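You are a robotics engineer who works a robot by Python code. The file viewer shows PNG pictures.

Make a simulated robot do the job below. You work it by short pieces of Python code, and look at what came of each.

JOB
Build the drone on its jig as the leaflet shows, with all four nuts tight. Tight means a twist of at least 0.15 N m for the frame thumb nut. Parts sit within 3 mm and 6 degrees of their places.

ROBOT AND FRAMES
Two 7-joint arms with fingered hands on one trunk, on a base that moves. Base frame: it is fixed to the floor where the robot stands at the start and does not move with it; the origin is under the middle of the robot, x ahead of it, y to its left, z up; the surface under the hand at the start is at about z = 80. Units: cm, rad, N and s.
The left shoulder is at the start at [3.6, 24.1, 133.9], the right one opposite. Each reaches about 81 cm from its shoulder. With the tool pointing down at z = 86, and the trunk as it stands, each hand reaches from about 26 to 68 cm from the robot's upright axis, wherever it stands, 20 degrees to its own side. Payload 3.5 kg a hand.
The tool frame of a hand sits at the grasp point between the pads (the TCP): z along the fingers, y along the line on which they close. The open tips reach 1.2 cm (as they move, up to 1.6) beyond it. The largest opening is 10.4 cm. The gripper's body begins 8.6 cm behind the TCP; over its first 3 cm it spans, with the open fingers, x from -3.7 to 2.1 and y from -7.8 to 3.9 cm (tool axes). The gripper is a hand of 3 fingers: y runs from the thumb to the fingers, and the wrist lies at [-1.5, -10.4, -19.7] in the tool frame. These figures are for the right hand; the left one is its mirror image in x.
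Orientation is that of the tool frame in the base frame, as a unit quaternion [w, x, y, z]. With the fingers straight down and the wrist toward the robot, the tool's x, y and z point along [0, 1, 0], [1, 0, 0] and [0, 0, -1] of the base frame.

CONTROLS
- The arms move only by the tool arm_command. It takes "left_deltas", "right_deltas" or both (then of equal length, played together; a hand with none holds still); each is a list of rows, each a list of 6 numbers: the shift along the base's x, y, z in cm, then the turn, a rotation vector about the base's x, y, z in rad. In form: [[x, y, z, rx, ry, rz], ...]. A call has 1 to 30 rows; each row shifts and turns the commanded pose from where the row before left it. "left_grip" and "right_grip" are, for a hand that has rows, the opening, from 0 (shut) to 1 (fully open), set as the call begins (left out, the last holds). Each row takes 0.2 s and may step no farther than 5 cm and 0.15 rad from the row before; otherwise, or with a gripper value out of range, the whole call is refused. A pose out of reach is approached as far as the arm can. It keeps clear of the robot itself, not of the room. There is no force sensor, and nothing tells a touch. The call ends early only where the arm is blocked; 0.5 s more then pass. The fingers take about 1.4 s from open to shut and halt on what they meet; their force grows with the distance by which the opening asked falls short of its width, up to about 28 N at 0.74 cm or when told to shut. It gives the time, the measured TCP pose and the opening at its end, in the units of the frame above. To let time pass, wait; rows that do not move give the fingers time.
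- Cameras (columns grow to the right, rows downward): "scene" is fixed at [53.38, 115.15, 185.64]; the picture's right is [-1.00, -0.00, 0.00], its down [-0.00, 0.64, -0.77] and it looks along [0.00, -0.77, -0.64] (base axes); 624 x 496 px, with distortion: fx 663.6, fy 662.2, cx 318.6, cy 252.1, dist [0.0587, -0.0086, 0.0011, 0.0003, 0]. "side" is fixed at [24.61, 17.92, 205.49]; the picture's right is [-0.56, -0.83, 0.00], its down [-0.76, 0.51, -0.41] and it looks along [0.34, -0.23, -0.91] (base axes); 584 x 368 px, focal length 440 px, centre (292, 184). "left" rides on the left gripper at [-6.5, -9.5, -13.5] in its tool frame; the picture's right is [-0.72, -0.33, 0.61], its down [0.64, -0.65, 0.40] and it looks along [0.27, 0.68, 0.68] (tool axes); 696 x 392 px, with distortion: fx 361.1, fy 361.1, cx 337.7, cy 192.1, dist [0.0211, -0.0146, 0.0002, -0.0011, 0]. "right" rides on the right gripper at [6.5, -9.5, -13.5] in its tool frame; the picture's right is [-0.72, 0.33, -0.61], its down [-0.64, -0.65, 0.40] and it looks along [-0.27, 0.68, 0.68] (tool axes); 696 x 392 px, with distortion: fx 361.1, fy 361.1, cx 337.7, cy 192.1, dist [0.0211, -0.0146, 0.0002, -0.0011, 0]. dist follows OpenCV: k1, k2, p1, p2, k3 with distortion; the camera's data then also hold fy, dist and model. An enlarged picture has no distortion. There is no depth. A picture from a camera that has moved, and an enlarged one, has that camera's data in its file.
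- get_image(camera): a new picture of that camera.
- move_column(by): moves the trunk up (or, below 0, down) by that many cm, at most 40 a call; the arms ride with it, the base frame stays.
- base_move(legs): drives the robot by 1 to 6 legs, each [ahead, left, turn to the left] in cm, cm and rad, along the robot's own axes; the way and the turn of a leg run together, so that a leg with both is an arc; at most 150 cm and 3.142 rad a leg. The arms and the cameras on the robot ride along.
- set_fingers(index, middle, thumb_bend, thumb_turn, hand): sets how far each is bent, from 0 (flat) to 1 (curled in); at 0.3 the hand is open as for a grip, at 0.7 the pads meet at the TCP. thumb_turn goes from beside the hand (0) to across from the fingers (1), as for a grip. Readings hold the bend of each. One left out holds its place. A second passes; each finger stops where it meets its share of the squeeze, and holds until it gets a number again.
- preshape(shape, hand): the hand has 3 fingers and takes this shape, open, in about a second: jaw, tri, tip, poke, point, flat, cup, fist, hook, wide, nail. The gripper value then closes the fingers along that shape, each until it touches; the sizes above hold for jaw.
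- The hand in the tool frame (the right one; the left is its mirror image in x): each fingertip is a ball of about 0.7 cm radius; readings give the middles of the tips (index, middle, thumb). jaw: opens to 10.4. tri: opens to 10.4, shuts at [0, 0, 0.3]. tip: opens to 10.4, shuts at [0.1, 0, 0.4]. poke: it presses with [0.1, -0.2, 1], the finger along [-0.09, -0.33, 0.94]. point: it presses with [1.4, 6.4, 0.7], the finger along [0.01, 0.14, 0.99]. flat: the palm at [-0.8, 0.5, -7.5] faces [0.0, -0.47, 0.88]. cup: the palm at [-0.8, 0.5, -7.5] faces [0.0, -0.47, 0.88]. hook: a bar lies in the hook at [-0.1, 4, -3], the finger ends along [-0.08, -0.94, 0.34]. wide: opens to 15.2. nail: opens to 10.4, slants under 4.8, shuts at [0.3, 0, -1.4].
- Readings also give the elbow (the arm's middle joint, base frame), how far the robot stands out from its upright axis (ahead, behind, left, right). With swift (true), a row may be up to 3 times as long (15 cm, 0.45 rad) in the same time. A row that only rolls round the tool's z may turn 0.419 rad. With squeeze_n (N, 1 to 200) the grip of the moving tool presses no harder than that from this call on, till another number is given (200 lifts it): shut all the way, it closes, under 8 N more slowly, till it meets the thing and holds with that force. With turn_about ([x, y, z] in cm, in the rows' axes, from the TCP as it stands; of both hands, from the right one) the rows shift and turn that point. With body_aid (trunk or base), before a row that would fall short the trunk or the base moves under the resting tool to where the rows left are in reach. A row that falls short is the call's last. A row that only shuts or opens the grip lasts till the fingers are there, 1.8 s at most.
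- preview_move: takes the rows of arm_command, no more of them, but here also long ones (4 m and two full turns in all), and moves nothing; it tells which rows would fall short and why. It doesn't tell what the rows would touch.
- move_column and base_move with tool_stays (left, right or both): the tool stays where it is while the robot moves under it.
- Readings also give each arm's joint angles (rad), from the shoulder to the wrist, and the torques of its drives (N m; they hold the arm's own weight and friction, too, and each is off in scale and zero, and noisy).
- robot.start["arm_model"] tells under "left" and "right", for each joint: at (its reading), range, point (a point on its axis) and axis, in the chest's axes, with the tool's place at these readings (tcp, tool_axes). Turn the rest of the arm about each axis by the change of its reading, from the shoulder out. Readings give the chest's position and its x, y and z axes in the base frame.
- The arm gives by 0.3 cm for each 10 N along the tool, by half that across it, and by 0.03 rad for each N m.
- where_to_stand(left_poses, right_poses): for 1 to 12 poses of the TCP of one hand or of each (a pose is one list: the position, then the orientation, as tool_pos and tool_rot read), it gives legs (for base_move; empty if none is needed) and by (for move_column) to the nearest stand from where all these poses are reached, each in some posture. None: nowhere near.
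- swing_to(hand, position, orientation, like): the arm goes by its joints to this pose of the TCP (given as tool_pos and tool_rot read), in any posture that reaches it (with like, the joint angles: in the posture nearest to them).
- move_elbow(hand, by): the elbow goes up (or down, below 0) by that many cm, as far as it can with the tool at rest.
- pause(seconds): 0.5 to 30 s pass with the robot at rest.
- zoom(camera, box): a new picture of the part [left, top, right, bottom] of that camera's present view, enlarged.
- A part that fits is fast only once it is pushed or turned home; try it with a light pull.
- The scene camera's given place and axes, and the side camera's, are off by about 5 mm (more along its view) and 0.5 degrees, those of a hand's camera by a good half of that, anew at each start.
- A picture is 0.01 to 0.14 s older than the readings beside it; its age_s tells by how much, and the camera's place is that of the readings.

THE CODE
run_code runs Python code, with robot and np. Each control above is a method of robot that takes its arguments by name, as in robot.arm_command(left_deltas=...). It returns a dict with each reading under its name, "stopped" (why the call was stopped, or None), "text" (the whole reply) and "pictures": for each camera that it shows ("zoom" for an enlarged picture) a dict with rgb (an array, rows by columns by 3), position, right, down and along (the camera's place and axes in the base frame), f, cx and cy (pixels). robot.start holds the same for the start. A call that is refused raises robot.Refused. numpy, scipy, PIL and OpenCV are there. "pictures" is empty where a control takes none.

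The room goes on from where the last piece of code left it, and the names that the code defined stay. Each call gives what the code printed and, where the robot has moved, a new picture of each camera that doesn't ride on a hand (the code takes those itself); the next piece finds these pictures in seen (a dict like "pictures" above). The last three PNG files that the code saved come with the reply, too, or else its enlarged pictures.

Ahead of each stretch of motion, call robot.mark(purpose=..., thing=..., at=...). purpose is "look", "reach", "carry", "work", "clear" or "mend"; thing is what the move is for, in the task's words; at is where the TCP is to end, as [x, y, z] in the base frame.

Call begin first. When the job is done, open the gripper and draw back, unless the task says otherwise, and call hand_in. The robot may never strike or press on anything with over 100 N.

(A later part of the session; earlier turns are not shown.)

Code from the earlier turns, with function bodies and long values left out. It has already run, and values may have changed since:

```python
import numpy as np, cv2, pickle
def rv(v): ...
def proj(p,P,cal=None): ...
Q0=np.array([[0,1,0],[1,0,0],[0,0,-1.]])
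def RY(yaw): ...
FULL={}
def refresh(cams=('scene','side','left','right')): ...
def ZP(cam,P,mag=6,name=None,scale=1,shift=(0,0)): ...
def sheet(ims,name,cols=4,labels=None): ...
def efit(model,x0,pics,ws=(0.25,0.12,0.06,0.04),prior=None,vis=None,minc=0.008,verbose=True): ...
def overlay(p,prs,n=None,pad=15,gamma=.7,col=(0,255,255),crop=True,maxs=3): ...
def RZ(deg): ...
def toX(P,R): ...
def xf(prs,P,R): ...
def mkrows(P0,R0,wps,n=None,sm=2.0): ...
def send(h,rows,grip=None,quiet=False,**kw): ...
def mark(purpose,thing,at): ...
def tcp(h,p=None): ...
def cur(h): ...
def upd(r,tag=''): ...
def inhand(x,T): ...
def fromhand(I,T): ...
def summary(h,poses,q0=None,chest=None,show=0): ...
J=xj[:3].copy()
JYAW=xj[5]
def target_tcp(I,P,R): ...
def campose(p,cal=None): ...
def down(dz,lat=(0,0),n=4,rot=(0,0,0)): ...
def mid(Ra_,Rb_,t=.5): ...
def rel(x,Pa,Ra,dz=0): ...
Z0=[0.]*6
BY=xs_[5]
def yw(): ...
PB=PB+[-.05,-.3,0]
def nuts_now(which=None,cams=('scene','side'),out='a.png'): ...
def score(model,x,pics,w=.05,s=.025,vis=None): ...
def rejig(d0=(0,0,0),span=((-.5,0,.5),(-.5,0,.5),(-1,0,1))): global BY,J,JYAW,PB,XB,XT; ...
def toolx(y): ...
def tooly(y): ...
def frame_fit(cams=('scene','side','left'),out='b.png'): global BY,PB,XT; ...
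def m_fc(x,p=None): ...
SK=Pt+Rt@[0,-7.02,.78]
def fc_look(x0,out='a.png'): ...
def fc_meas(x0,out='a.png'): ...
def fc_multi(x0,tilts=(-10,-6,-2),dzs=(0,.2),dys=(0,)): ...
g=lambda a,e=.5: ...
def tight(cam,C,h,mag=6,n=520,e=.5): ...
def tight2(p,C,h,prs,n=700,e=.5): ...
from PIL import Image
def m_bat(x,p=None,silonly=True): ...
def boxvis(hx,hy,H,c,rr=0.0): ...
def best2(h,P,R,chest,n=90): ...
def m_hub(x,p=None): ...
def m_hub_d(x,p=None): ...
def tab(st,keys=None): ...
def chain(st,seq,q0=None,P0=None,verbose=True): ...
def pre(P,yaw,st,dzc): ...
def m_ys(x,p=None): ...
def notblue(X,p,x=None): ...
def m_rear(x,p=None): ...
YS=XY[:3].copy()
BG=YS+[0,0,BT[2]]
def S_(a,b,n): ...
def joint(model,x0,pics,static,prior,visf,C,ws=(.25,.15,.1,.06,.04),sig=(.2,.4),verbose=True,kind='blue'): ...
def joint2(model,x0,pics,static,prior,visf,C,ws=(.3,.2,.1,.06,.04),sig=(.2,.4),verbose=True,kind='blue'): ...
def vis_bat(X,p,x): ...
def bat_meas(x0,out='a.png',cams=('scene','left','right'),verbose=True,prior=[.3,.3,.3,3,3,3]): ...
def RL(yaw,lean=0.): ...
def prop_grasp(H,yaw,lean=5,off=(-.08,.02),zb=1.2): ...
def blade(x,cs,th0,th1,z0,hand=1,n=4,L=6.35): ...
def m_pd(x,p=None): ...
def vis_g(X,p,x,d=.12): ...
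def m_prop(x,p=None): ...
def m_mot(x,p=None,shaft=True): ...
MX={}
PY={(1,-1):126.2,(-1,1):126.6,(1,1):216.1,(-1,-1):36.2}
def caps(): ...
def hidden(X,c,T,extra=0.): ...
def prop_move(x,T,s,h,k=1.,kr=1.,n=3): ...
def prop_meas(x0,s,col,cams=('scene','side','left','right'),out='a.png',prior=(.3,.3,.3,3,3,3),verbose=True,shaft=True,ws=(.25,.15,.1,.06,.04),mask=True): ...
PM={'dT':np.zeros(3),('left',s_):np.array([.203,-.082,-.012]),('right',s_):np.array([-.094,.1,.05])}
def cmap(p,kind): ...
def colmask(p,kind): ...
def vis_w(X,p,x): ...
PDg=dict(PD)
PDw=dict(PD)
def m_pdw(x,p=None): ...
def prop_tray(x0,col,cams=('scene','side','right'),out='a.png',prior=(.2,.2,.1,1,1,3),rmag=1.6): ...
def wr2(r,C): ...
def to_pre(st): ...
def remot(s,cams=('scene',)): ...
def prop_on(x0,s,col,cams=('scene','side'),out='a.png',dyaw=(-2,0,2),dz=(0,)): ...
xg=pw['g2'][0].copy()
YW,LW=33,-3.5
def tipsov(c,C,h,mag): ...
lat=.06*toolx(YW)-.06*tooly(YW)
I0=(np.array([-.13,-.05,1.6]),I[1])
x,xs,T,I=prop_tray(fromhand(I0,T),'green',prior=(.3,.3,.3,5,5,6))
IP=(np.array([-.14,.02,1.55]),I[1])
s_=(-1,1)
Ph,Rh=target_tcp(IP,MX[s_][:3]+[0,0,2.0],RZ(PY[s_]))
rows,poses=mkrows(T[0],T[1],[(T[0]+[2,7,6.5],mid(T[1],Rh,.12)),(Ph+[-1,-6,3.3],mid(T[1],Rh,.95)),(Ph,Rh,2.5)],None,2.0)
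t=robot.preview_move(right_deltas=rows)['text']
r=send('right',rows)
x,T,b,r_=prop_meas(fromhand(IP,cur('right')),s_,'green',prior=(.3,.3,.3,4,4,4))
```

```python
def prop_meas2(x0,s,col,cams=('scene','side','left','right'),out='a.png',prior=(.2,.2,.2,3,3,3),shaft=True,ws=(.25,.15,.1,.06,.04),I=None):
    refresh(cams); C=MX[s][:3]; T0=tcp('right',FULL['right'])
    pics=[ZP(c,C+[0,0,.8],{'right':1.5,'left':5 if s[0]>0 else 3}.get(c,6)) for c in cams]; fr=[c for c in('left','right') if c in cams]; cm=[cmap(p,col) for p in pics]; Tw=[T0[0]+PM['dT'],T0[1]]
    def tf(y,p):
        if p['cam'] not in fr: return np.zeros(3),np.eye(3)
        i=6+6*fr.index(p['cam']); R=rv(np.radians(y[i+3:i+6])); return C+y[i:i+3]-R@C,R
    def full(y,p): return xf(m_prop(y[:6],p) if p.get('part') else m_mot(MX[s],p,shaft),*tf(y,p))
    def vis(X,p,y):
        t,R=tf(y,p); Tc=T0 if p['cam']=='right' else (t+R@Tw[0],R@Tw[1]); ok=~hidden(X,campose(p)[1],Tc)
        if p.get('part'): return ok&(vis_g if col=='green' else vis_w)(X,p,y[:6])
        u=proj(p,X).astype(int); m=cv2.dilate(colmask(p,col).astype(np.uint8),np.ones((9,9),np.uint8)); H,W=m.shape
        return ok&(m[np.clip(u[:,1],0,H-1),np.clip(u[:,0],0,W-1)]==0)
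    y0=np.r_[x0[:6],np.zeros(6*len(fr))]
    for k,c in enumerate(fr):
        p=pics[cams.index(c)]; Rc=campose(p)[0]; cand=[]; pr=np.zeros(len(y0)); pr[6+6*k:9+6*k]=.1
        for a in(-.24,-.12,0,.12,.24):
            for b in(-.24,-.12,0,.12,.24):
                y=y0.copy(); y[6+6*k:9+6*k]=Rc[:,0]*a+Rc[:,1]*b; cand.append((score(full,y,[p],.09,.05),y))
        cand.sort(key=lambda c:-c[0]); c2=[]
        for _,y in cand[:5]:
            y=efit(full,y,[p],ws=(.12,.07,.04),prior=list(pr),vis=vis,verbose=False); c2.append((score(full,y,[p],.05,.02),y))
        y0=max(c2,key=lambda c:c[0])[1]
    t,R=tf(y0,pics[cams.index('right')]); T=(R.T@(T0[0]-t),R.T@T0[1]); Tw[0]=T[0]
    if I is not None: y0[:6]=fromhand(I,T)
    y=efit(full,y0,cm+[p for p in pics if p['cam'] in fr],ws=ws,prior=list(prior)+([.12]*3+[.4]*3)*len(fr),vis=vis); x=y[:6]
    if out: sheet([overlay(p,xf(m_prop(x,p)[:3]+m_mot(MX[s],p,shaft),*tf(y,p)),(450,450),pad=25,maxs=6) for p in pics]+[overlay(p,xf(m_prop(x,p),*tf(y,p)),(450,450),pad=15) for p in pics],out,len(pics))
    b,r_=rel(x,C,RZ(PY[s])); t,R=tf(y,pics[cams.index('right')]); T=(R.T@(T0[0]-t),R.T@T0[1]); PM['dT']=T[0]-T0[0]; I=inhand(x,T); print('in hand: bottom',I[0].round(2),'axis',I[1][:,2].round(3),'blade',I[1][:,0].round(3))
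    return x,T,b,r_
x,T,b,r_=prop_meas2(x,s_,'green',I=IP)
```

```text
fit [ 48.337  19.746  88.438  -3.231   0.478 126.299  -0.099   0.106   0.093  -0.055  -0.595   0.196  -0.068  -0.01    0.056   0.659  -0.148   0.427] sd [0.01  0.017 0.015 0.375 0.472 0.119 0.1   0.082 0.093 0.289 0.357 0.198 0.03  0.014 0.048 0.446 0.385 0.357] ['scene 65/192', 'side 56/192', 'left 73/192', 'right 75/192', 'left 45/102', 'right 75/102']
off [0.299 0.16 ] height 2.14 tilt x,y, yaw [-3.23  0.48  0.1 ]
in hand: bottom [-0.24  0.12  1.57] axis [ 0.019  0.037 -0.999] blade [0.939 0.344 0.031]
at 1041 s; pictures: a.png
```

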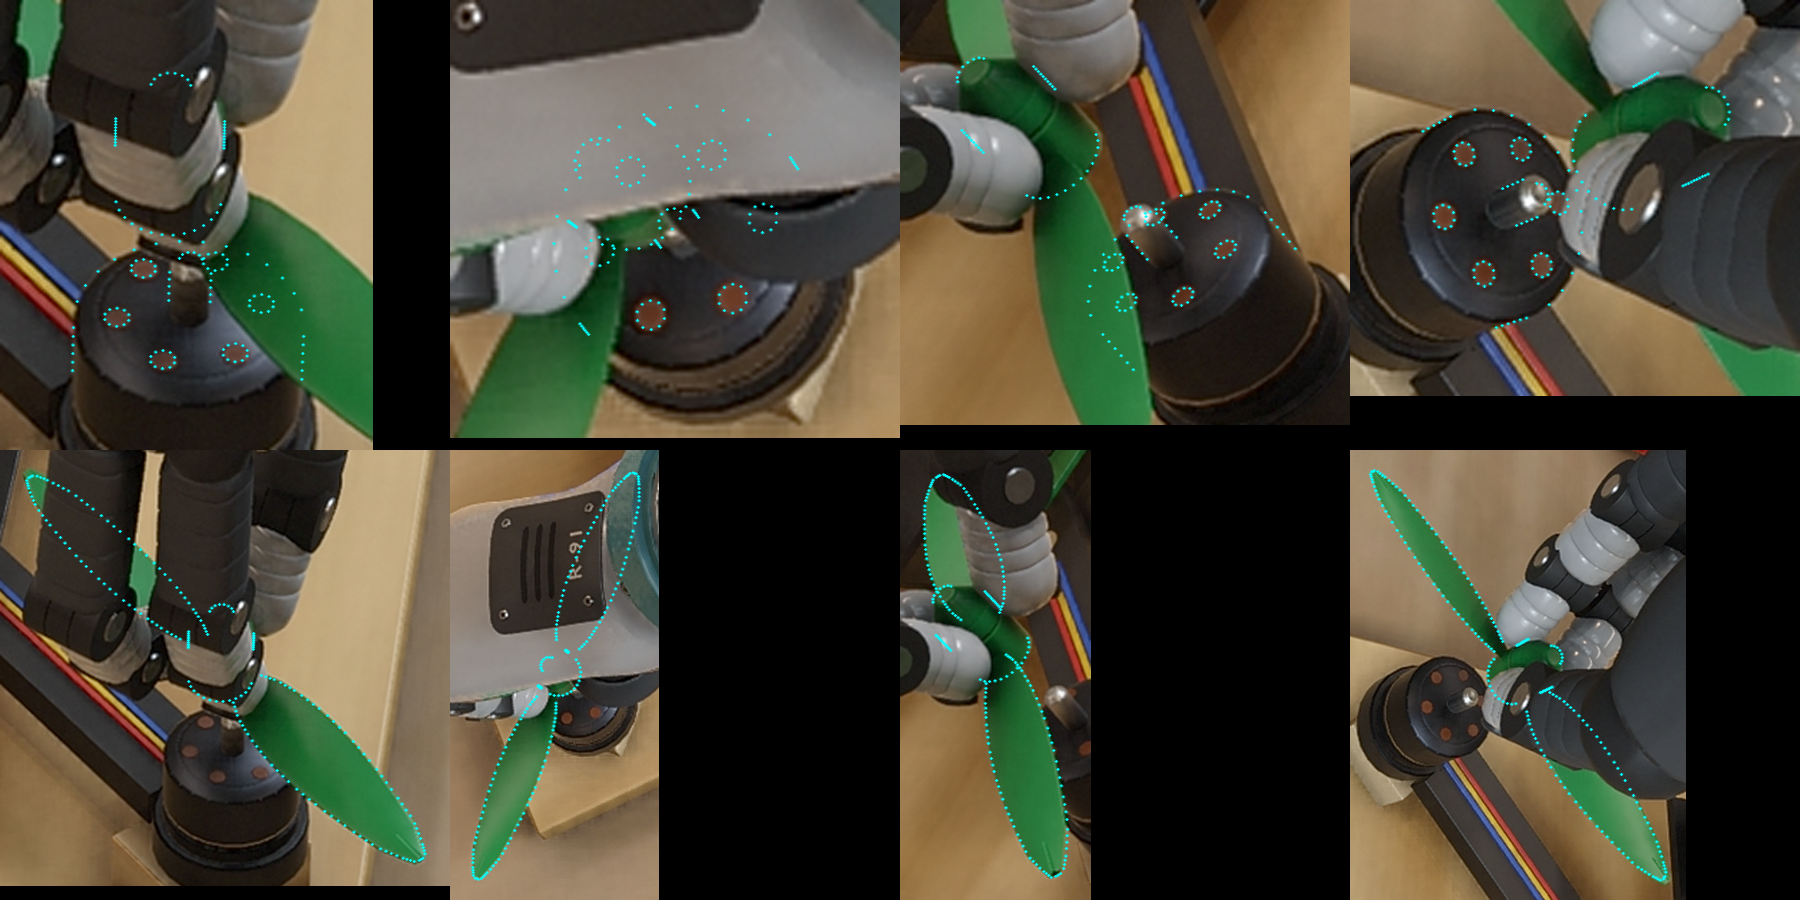

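```python
IP=inhand(x,T)
r,x0=prop_move(x,T,s_,1.15,k=.65,kr=.85); print(r['right_fingertips'])
x,T,b,r_=prop_meas2(x0,s_,'green',I=IP)
```

```text
move [-0.205 -0.179 -0.989] [ 2.7 -0.4 -0.1]
r t=1041.8 [47.93 19.67 89.03] tilt/yaw [ 2.4  -0.36 56.76] w 0.69 q [ 1.78  0.31 -1.84  1.61  1.31 -0.66  0.47] elb [ 33. -16. 115.] clr 29 
[[0.59, 1.02, 0.4], [-1.03, 0.8, 0.31], [-0.04, -1.05, 0.26]]
fit [ 48.061  19.636  87.47   -0.31   -0.157 126.075  -0.142   0.149   0.151   0.363  -1.219   0.244  -0.049  -0.009   0.036   0.881  -0.221   0.675] sd [0.01  0.015 0.015 0.459 0.587 0.135 0.162 0.134 0.154 0.557 0.642 0.247 0.043 0.028 0.063 0.709 0.622 0.578] ['scene 58/192', 'side 67/192', 'left 72/192', 'right 77/192', 'left 22/102', 'right 31/102']
off [0.023 0.05 ] height 1.17 tilt x,y, yaw [-0.31 -0.16 -0.12]
in hand: bottom [-0.26  0.11  1.58] axis [ 0.021  0.029 -0.999] blade [0.938 0.344 0.03 ]
at 1042 s; pictures: scene, side, a.png
```

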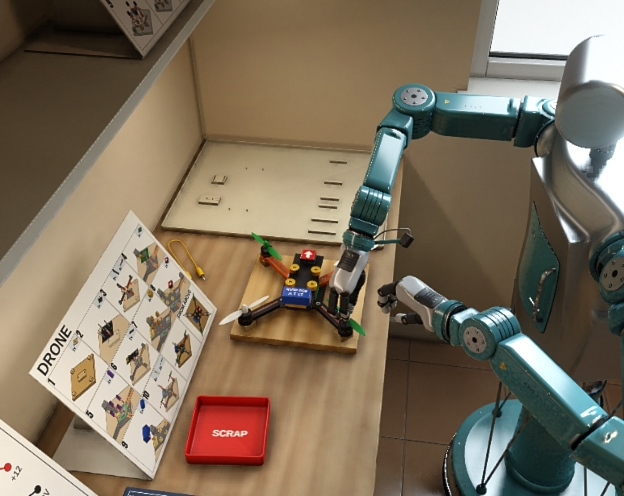

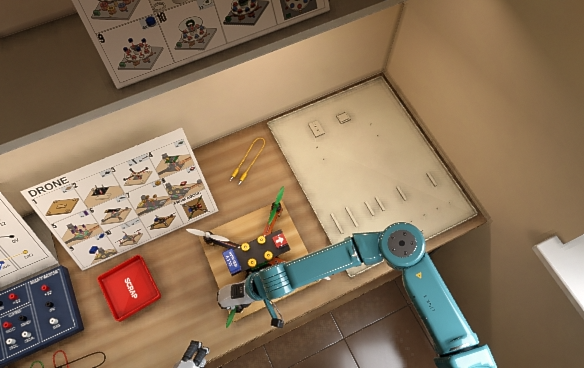

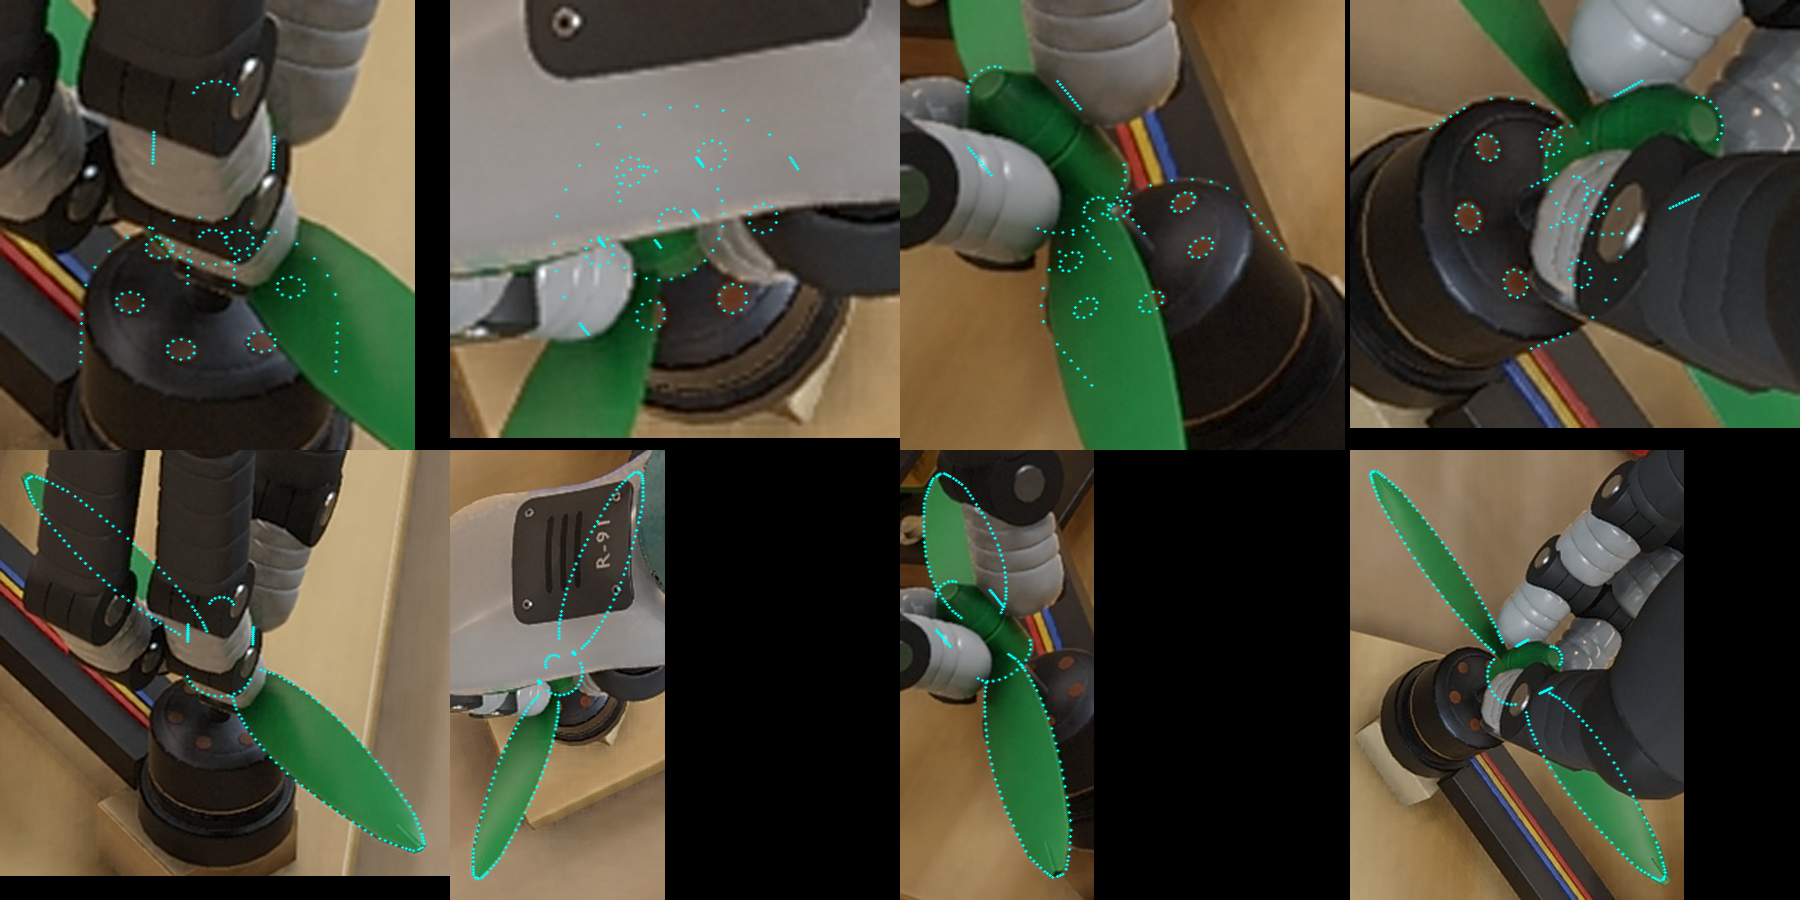

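```python
mark('work','green propeller',[47.9,19.6,87.8])
r=send('right',[[-.02,-.045,-.1,0,0,0],[0,0,-.2,0,0,0],[0,0,-.25,0,0,0],[0,0,-.25,0,0,0],[0,0,-.12,0,0,0]]); print(r['right_fingertips'])
x0=np.r_[MX[s_][:2],86.5,0,0,PY[s_]]
x,T,b,r_=prop_on(x0,s_,'green',dyaw=(-4,0,4)); w=wr2(r,MX[s_][:3]+[0,0,1.1])
```

```text
r t=1043.0 [47.84 19.58 88.18] tilt/yaw [ 2.69 -0.2  56.87] w 0.72 q [ 1.75  0.31 -1.84  1.6   1.29 -0.65  0.47] elb [ 33. -16. 115.] clr 29 
[[0.62, 0.82, 0.3], [-1.15, 0.71, 0.22], [-0.02, -0.84, 0.18]]
[(120, [86.53, -0.59, 5.75, 126.45]), (114, [86.57, -0.75, 5.13, 126.53]), (114, [86.56, -0.76, 5.19, 126.53])]
off [-0.054  0.017] height 0.23 tilt x,y, yaw [-0.59  5.75  0.25]
   F world [ 1.6 -0.8 -1.1] sd [0.6 0.7 0.9]
at 1043 s; pictures: scene, side, a.png
```

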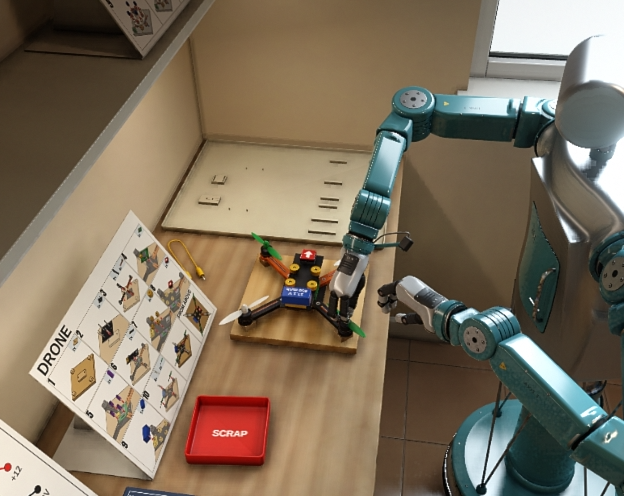

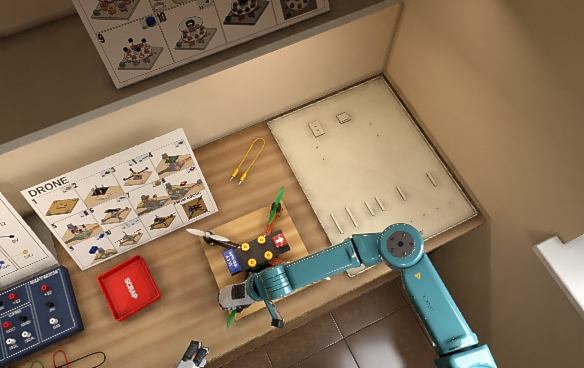

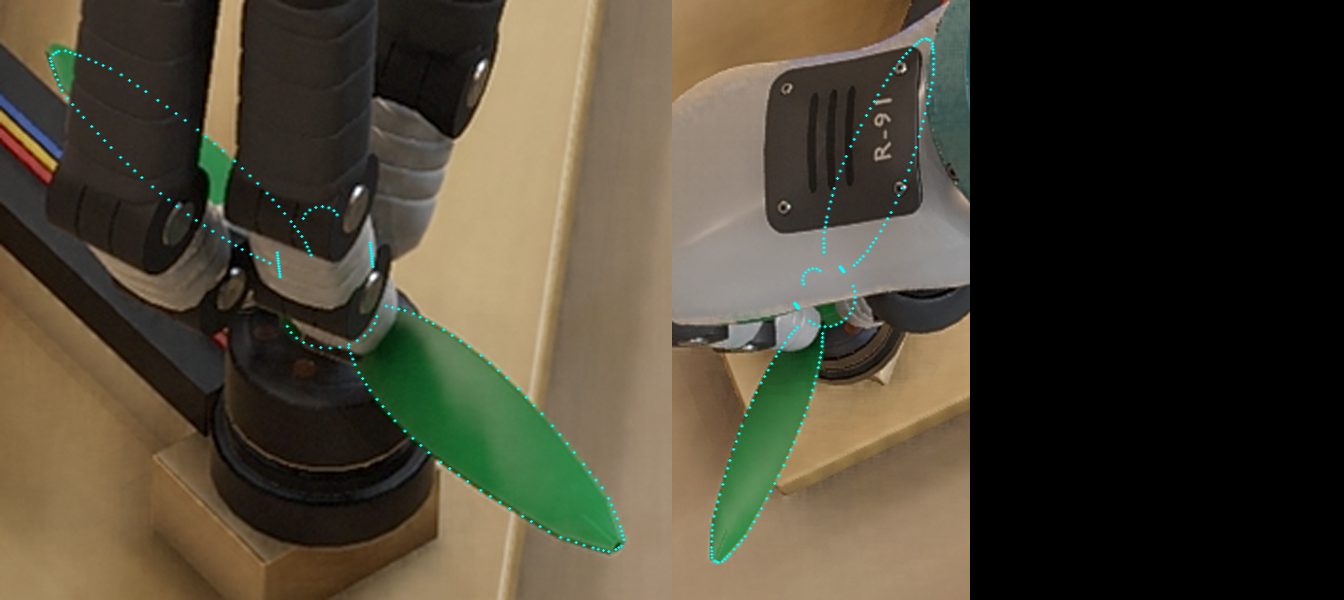

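```python
rr=np.radians([.3,-2.2,0])
r=send('right',[[-.08,0,-.03]+[float(v) for v in rr*.6],[-.05,0,-.04]+[float(v) for v in rr*.4]]); print(r['right_fingertips'])
x0=x.copy(); x0[3:5]*=.3; x0[2]-=.05
x,T,b,r_=prop_on(x0,s_,'green',dyaw=(-3,0,3)); w=wr2(r,MX[s_][:3]+[0,0,1.1])
```

```text
r t=1043.7 [47.71 19.66 87.98] tilt/yaw [ 2.91 -2.66 56.76] w 0.72 q [ 1.75  0.32 -1.85  1.65  1.19 -0.64  0.55] elb [ 33. -16. 115.] clr 29 
[[0.63, 0.84, 0.28], [-1.15, 0.71, 0.22], [-0.02, -0.84, 0.18]]
[(112, [86.43, -0.05, 2.85, 126.69]), (122, [86.45, -0.22, 2.47, 126.9]), (121, [86.45, -0.18, 2.37, 126.9])]
off [-0.053 -0.014] height 0.15 tilt x,y, yaw [-0.22  2.47  0.7 ]
   F world [-1.1 -1.8  0.9] sd [0.6 0.7 0.9]
at 1044 s; pictures: scene, side, a.png
```

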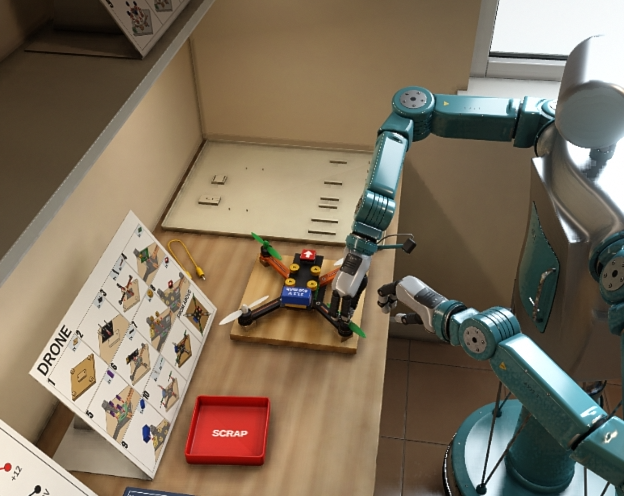

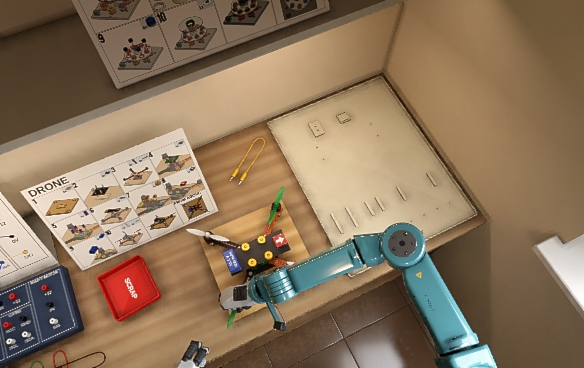

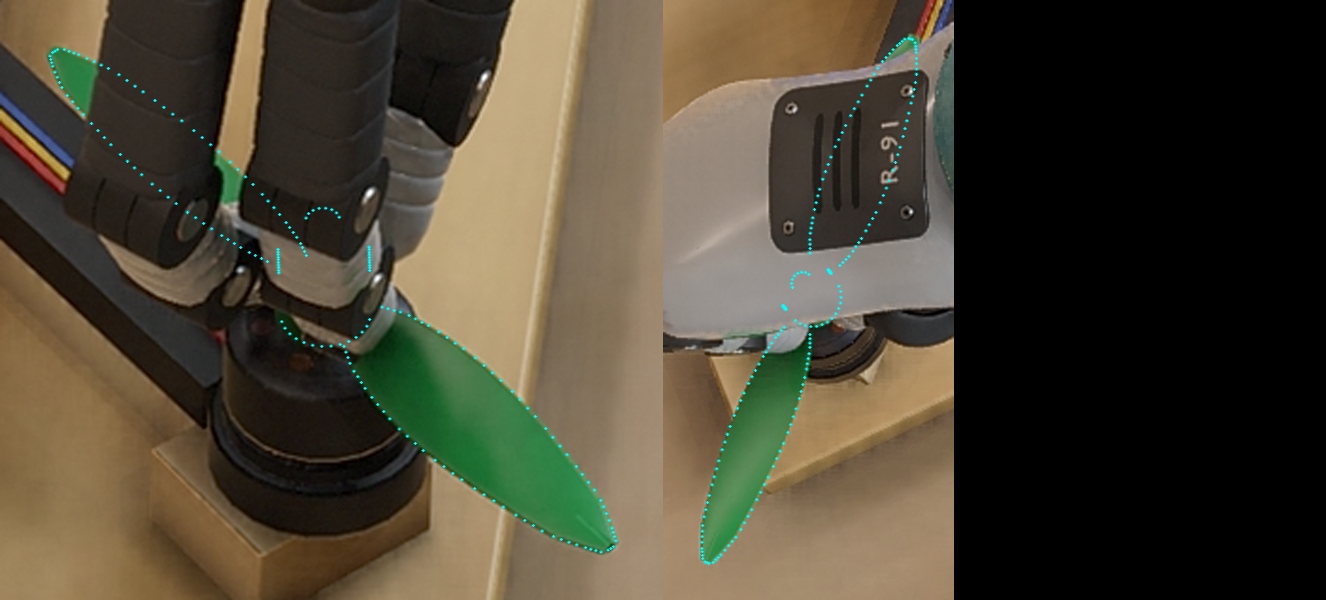

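```python
r=send('right',[[0,.05,-.12,0,0,float(np.radians(-1.2))],[0,.03,-.28,0,0,0],[0,0,-.35,0,0,0],[0,0,-.28,0,0,0],[0,0,-.12,0,0,0]]); print(r['right_fingertips'])
x0=np.r_[MX[s_][:3],0,0,PY[s_]]
x,T,b,r_=prop_on(x0,s_,'green',dyaw=(-3,0,3)); w=wr2(r,MX[s_][:3]+[0,0,1.1])
```

```text
r t=1045.2 [47.66 19.86 87.89] tilt/yaw [ 3.48 -3.11 55.89] w 0.59 q [ 1.75  0.32 -1.86  1.65  1.14 -0.64  0.6 ] elb [ 33. -16. 115.] clr 29 
[[0.53, 0.69, 0.32], [-1.07, 0.72, 0.27], [-0.04, -0.98, 0.2]]
[(114, [86.34, -1.43, 0.85, 125.82]), (116, [86.34, -1.4, 0.81, 125.82]), (113, [86.33, -1.4, 1.15, 125.73])]
off [-0.023  0.019] height 0.04 tilt x,y, yaw [-1.4   0.81 -0.38]
   F world [ -0.8  -0.2 -13.9] sd [0.6 0.7 0.9]
at 1045 s; pictures: scene, side, a.png
```

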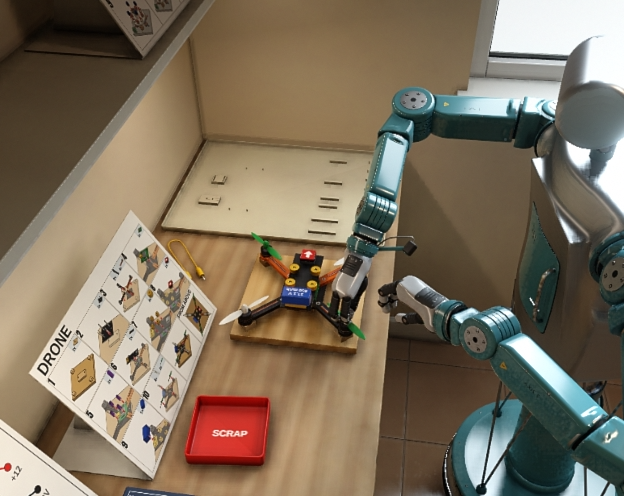

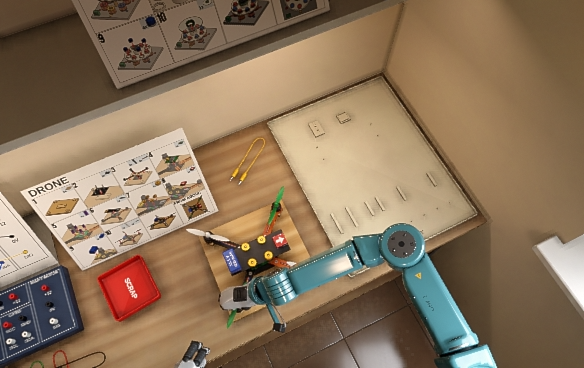

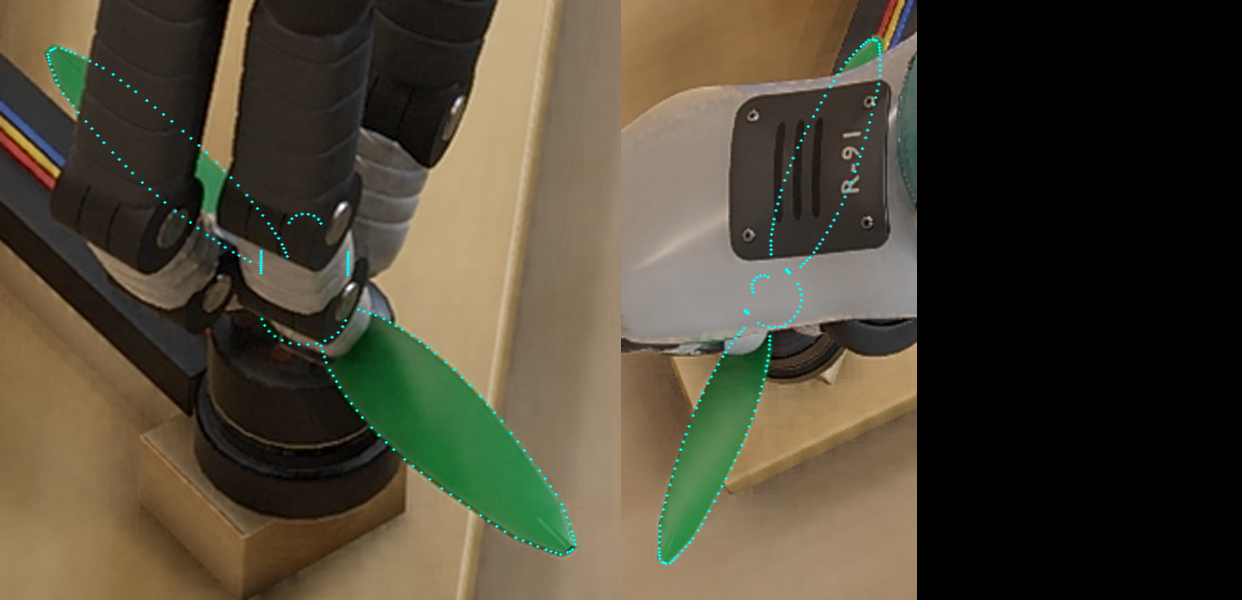

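```python
r=send('right',[[0,0,-.22,0,0,0],[0,0,-.16,0,0,0]]); print(r['right_fingertips'])
x,T,b,r_=prop_on(x,s_,'green',dyaw=(-1,0,1)); w=wr2(r,MX[s_][:3]+[0,0,1.1])
```

```text
r t=1045.8 [47.68 19.9  87.86] tilt/yaw [ 3.73 -3.07 55.78] w 0.59 q [ 1.75  0.32 -1.86  1.65  1.14 -0.63  0.6 ] elb [ 33. -16. 114.] clr 28 
[[0.53, 0.69, 0.32], [-1.14, 0.62, 0.37], [-0.04, -0.98, 0.2]]
[(118, [86.34, -1.5, 0.78, 125.81]), (118, [86.34, -1.51, 0.79, 125.82]), (118, [86.34, -1.48, 0.76, 125.81])]
off [-0.02   0.022] height 0.04 tilt x,y, yaw [-1.5   0.78 -0.39]
   F world [  2.8   2.5 -22.1] sd [0.7 0.8 0.9]
at 1046 s; pictures: scene, side, a.png
```

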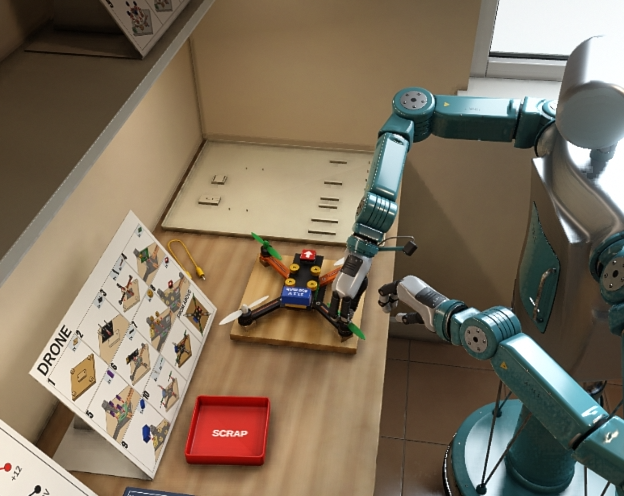

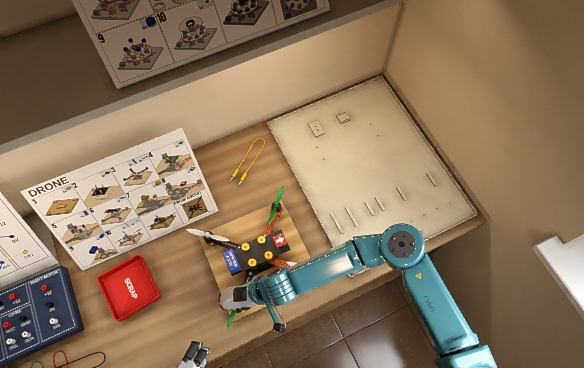

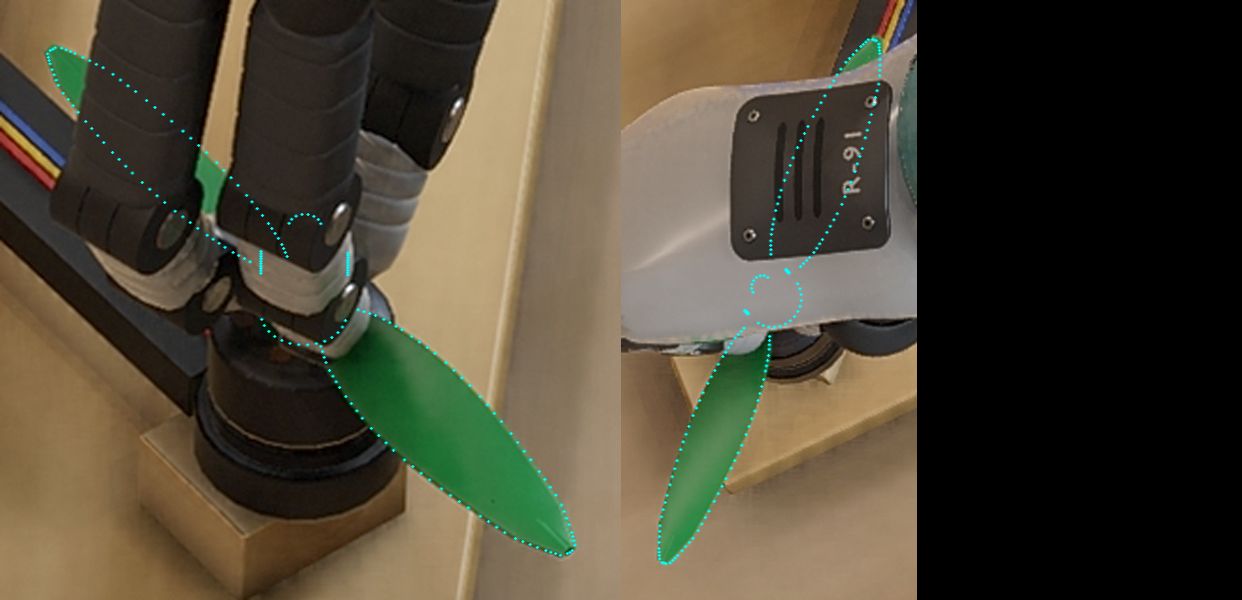

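```python
mark('clear','green propeller',[47.6,19.7,93])
r=send('right',[[0,-.04,.7,0,0,0],[0,-.02,.45,0,0,0],[0,0,.12,0,0,0],[0,0,.7,0,0,0],[0,0,2.0,0,0,0],[0,0,2.2,0,0,0]],0.3)
x,T,b,r_=prop_meas2(x,s_,'green',shaft=False)
```

```text
r t=1047.5 [47.6  19.48 92.79] tilt/yaw [ 2.82 -2.54 55.89] w 3.0 q [ 1.86  0.34 -1.82  1.7   1.28 -0.7   0.56] elb [ 33. -17. 117.] clr 31 
fit [ 48.046  19.6    86.313   0.248  -0.712 125.75   -0.187   0.133   0.17    0.002  -0.157  -0.256  -0.042   0.019   0.04    0.169   0.433  -0.32 ] sd [0.011 0.011 0.012 0.391 0.494 0.102 0.109 0.088 0.102 0.362 0.386 0.158 0.041 0.023 0.066 0.594 0.906 0.538] ['scene 56/192', 'side 63/192', 'left 116/192', 'right 81/192', 'left 31/86', 'right 12/86']
off [0.008 0.014] height 0.01 tilt x,y, yaw [ 0.25 -0.71 -0.45]
in hand: bottom [-0.32 -0.09  6.37] axis [-0.01   0.06  -0.998] blade [0.937 0.349 0.012]
at 1048 s; pictures: scene, side, a.png
```

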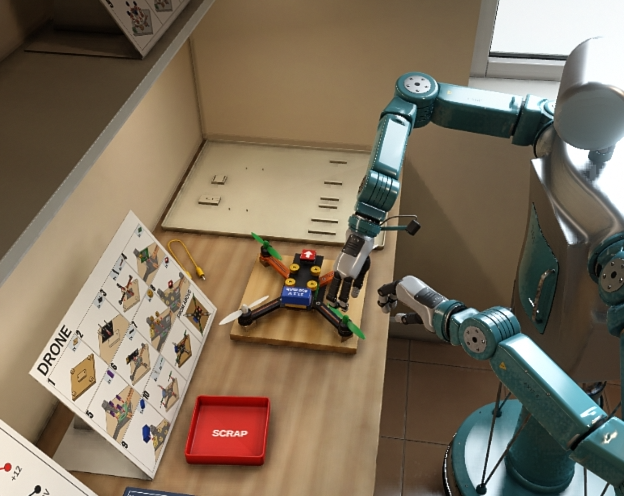

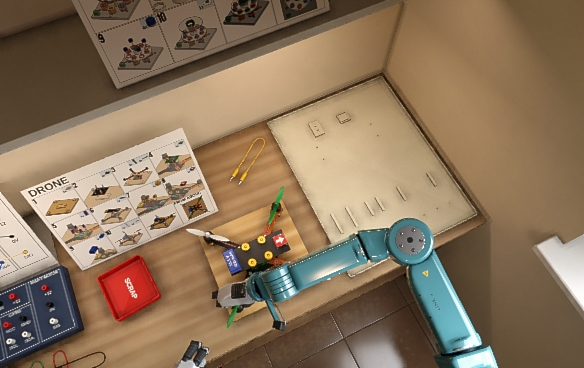

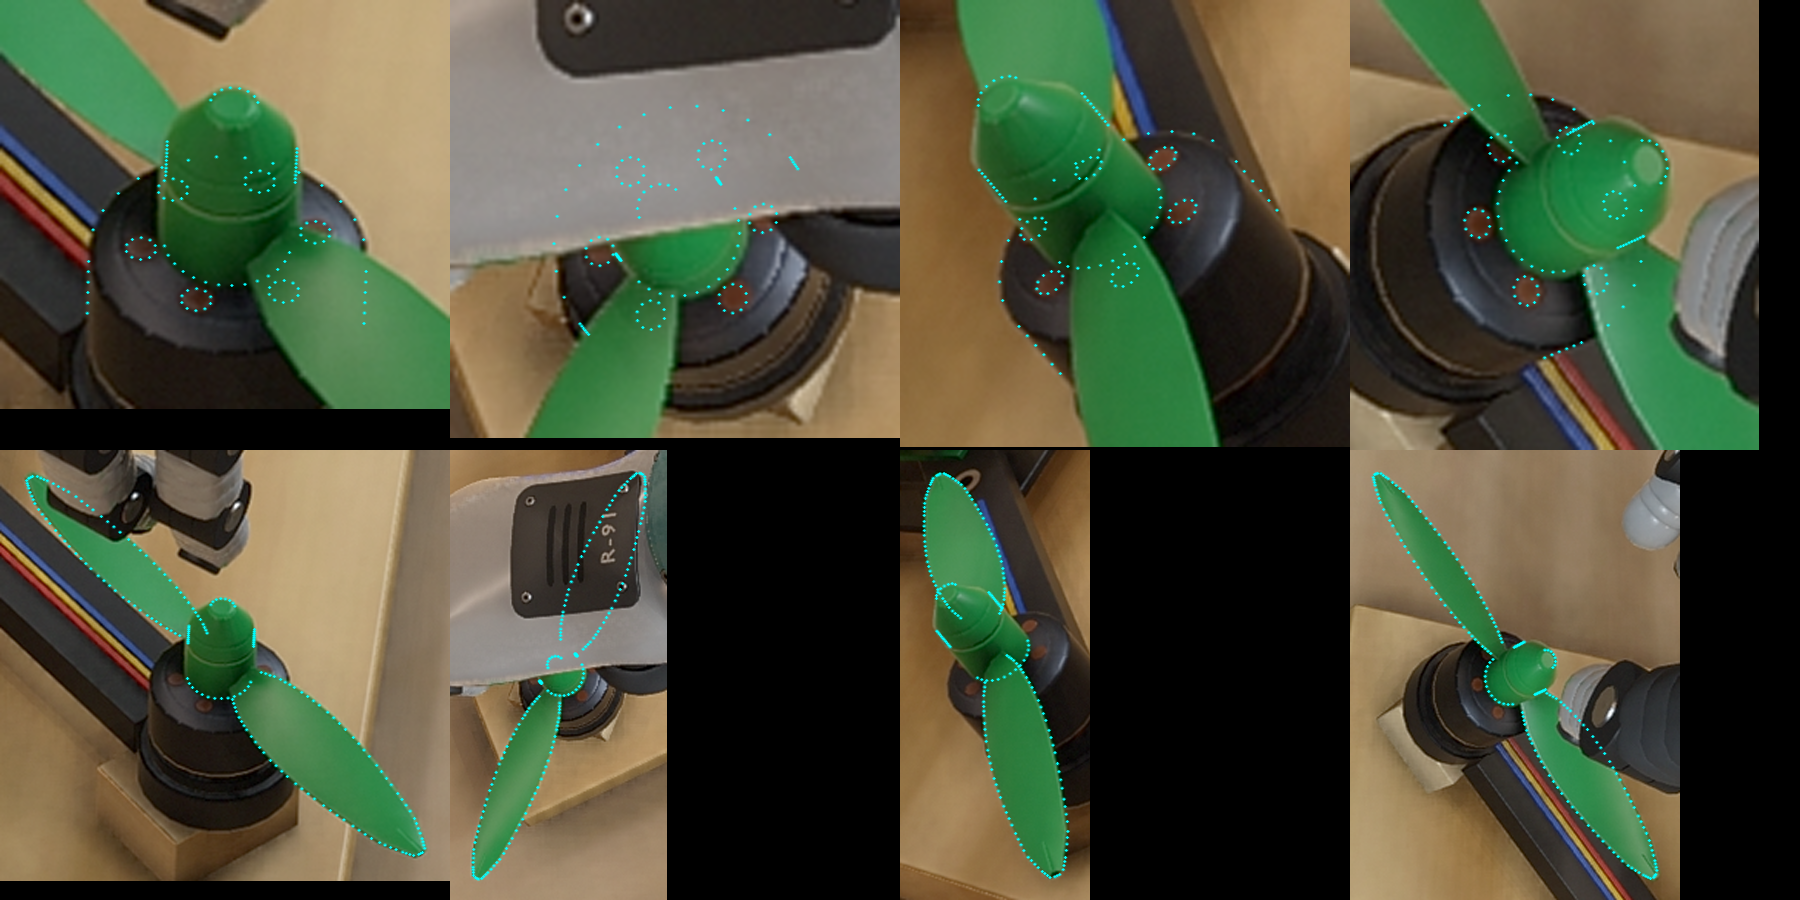

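```python
T=cur('right'); Pe=np.array([41.,-17,101]); Re=RY(25)
rows,poses=mkrows(T[0],T[1],[(T[0]+[-1.5,-5,5],mid(T[1],Re,.15)),(Pe,Re)],None,2.0); s=summary('right',poses); n=len(rows)
wl=np.diff((1-np.cos(np.linspace(0,np.pi,n+1)))/2); dl=np.array([-1.,6,4,0,0,0]); rl=[[float(v) for v in dl*k] for k in wl]
t=robot.preview_move(right_deltas=rows,left_deltas=rl)['text']; print(t[:300]); assert t.startswith('every')
mark('clear','drone',[float(v) for v in Pe])
r=upd(robot.arm_command(right_deltas=rows,left_deltas=rl,right_grip=1.0,left_grip=1.0)); print(r['stopped'],r['right_tool_pos'],r['left_tool_pos'],r['right_width'],r['left_width'])
refresh(('scene','side','left','right'))
a=ZP('scene',PB+[0,0,3],3.2)['rgb']; b=ZP('side',PB+[0,0,3],2.6)['rgb']
sheet([cv2.resize(g(a,.8),None,fx=1.5,fy=1.5,interpolation=cv2.INTER_CUBIC),cv2.resize(g(b,.8),None,fx=1.7,fy=1.7,interpolation=cv2.INTER_CUBIC)],'a.png',2)
```

```text
minElbZ 117 roomElb 15.0 roomWr 26.4 chest 21.3 jm [0.8 0.8 0.7 0.3 1.3 0.9 2.3] err 0.000 maxstep 0.12 end [ 2.2   1.45 -1.84  2.17  1.53 -1.07  0.32] [  9. -39. 117.]
every row is in reach
left fingertips at the last pose, as now bent (base frame): [[39.4, 36.2, 105.7], [40.6, 37.4, 105.7], [38.3, 38.1, 104.5]]
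right fingertips at the last pose, as now bent (base frame): [[43.1, -15.5, 100.5], [43.8, -17.1, 100.5], [39.1, -17.9, 100.6]]
None [41.31, -16.83, 100.77] [38.93, 37.52, 105.42] 10.37 9.8
at 1052 s; pictures: scene, side, a.png
```

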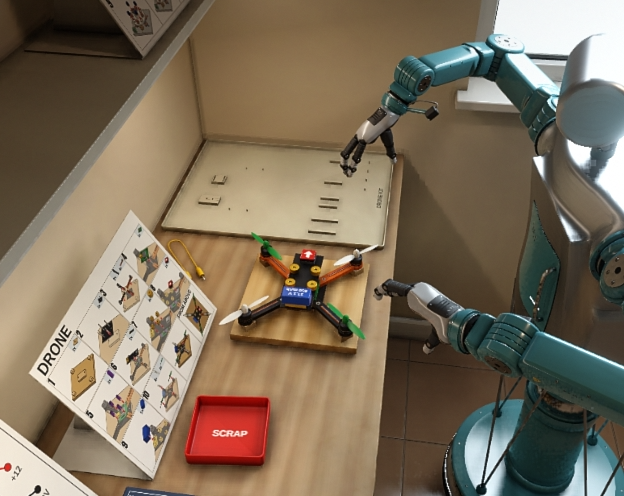

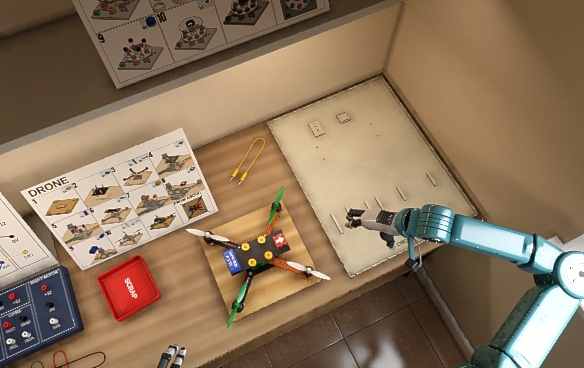

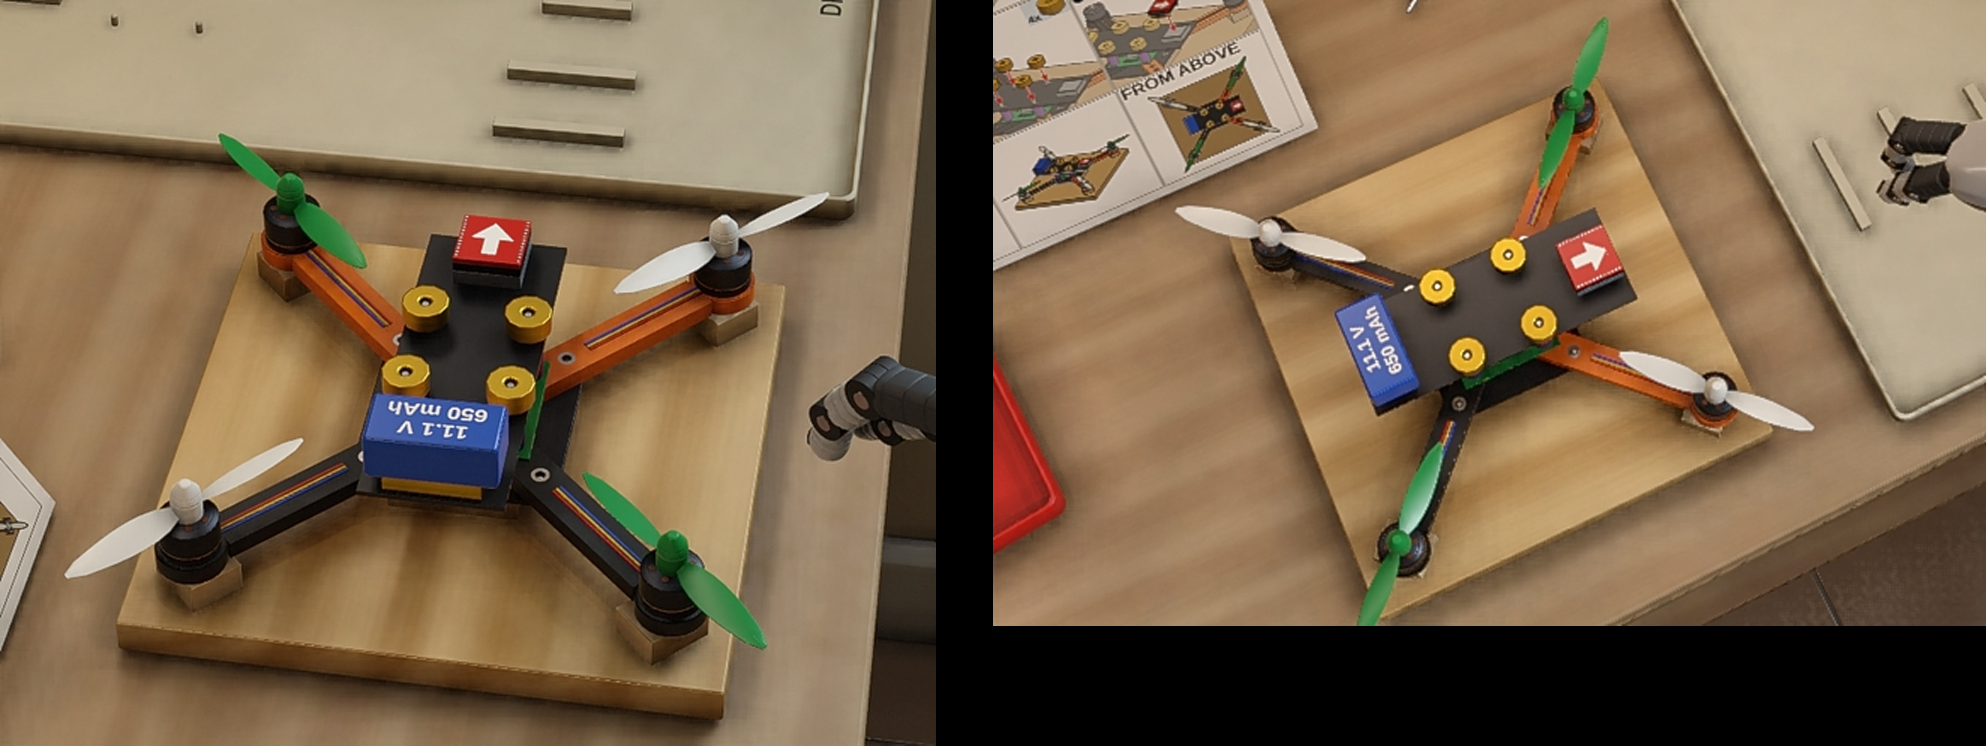

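```python
rejig(span=((-.2,0,.2),(0,),(-.3,0,.3))); frame_fit(('scene','side'),out=None)
a=15/np.sqrt(2); ims=[]
for s,col in(((1,-1),'green'),((1,1),'white'),((-1,-1),'white'),((-1,1),'green')):
    PD=PDw if col=='white' else PDg; m_prop.hand=-1 if col=='white' else 1
    pics=[ZP(c,MX[s][:3]+[0,0,.6],6) for c in('scene','side')]; cm=[cmap(p,col) for p in pics]; cand=[]
    for dy in(-2,0,2,5):
        x=efit(m_prop,np.r_[MX[s][:3],0,0,PY[s]+dy],cm,ws=(.25,.15,.08,.04),prior=[.1,.1,.1,2,2,3],vis=vis_g if col=='green' else vis_w,verbose=False); cand.append((score(m_prop,x,cm,.05,.02),x))
    x=max(cand,key=lambda c:c[0])[1]; loc=np.array([s[0]*a,s[1]*a,0]); an=np.degrees(np.arctan2(s[1],s[0]))
    dj=(x[:3]-J-RZ(JYAW)@loc)[:2]; dp=(x[:3]-PB-RZ(BY)@loc)[:2]; w_=lambda v:(v+90)%180-90
    print(s,col,'h %.2f tilt'%(x[2]-86.3),x[3:5].round(1),'| vs jig %.2f cm %.1f deg | vs plate %.2f cm %.1f deg'%(np.hypot(*dj),w_(x[5]-JYAW-an),np.hypot(*dp),w_(x[5]-BY-an)))
    ims.append(overlay(pics[1],m_prop(x),(450,400),pad=15))
Rb=RZ(BY); pics=[ZP(c,YS+[0,0,1],6) for c in('scene','side')]
x=efit(m_bat,np.r_[BG,0,0,BY+1],[cmap(p,'blue') for p in pics],ws=(.2,.1,.06,.04),prior=[.2,.2,.2,2,2,2],verbose=False); print('battery',(Rb.T@(x[:3]-PB)).round(2),(x[3:]-[0,0,BY]).round(1))
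pics=[ZP(c,SK,6) for c in('scene','side')]
x=efit(m_fc,np.r_[PB+Rb@[0,-7.02,5.11],0,0,BY-90],pics,ws=(.2,.1,.06,.04),prior=[.2,.2,.2,2,2,2],verbose=False); print('fc',(Rb.T@(x[:3]-PB)).round(2),(x[3:]-[0,0,BY-90]).round(1))
try: print(nuts_now())
except Exception as e: print('nuts',e)
refresh(('left',)); ims+=[tight('left',PB+[0,0,2.5],10,2.2,900,.6)]
sheet(ims[:4],'a.png',4); Image.fromarray(ims[4]).save('b.png')
```

```text
[(162, array([56.98,  7.54, -9.06])), (162, array([56.98,  7.54, -9.06])), (161, array([56.98,  7.54, -9.07]))]
jig moved in all [-0.6  -0.55] -0.66
[(94, array([56.99,  7.54, -9.23])), (95, array([56.99,  7.54, -9.23])), (93, array([56.99,  7.54, -9.22]))]
plate vs jig [-0.02  0.    0.02  0.    0.   -0.21]
(1, -1) green h 0.03 tilt [-1.8  2. ] | vs jig 0.02 cm 1.0 deg | vs plate 0.05 cm 1.2 deg
(1, 1) white h 0.01 tilt [-0.3 -0.3] | vs jig 0.02 cm 5.1 deg | vs plate 0.06 cm 5.3 deg
(-1, -1) white h -0.01 tilt [-0.2 -0.1] | vs jig 0.06 cm -1.5 deg | vs plate 0.13 cm -1.3 deg
(-1, 1) green h 0.03 tilt [-0.8  0.4] | vs jig 0.19 cm -0.3 deg | vs plate 0.23 cm -0.1 deg
battery [0.09 7.2  6.78] [-0.3  0.5  0.8]
fc [ 0.09 -7.02  5.13] [-0.1  0.  -0.1]
(1, 1) z 87.043 over plate 0.007 faces 3.1 xy [ 0.01 -0.01] 48
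(1, -1) z 87.070 over plate 0.034 faces 19.0 xy [ 0.01 -0.01] 55
(-1, 1) z 87.030 over plate -0.006 faces 1.9 xy [-0.01 -0.03] 55
(-1, -1) z 87.044 over plate 0.008 faces 17.8 xy [-0.   -0.01] 61
{(1, 1): array([59.759,  9.52 , 87.043,  0.   ,  0.   , 23.849]), (1, -1): array([58.989,  4.781, 87.07 ,  0.   ,  0.   ,  9.793]), (-1, 1): array([55.001, 10.265, 87.03 ,  0.   ,  0.   , 22.667]), (-1, -1): array([54.233,  5.543, 87.044,  0.   ,  0.   ,  8.614])}
at 1079 s; pictures: a.png, b.png
```

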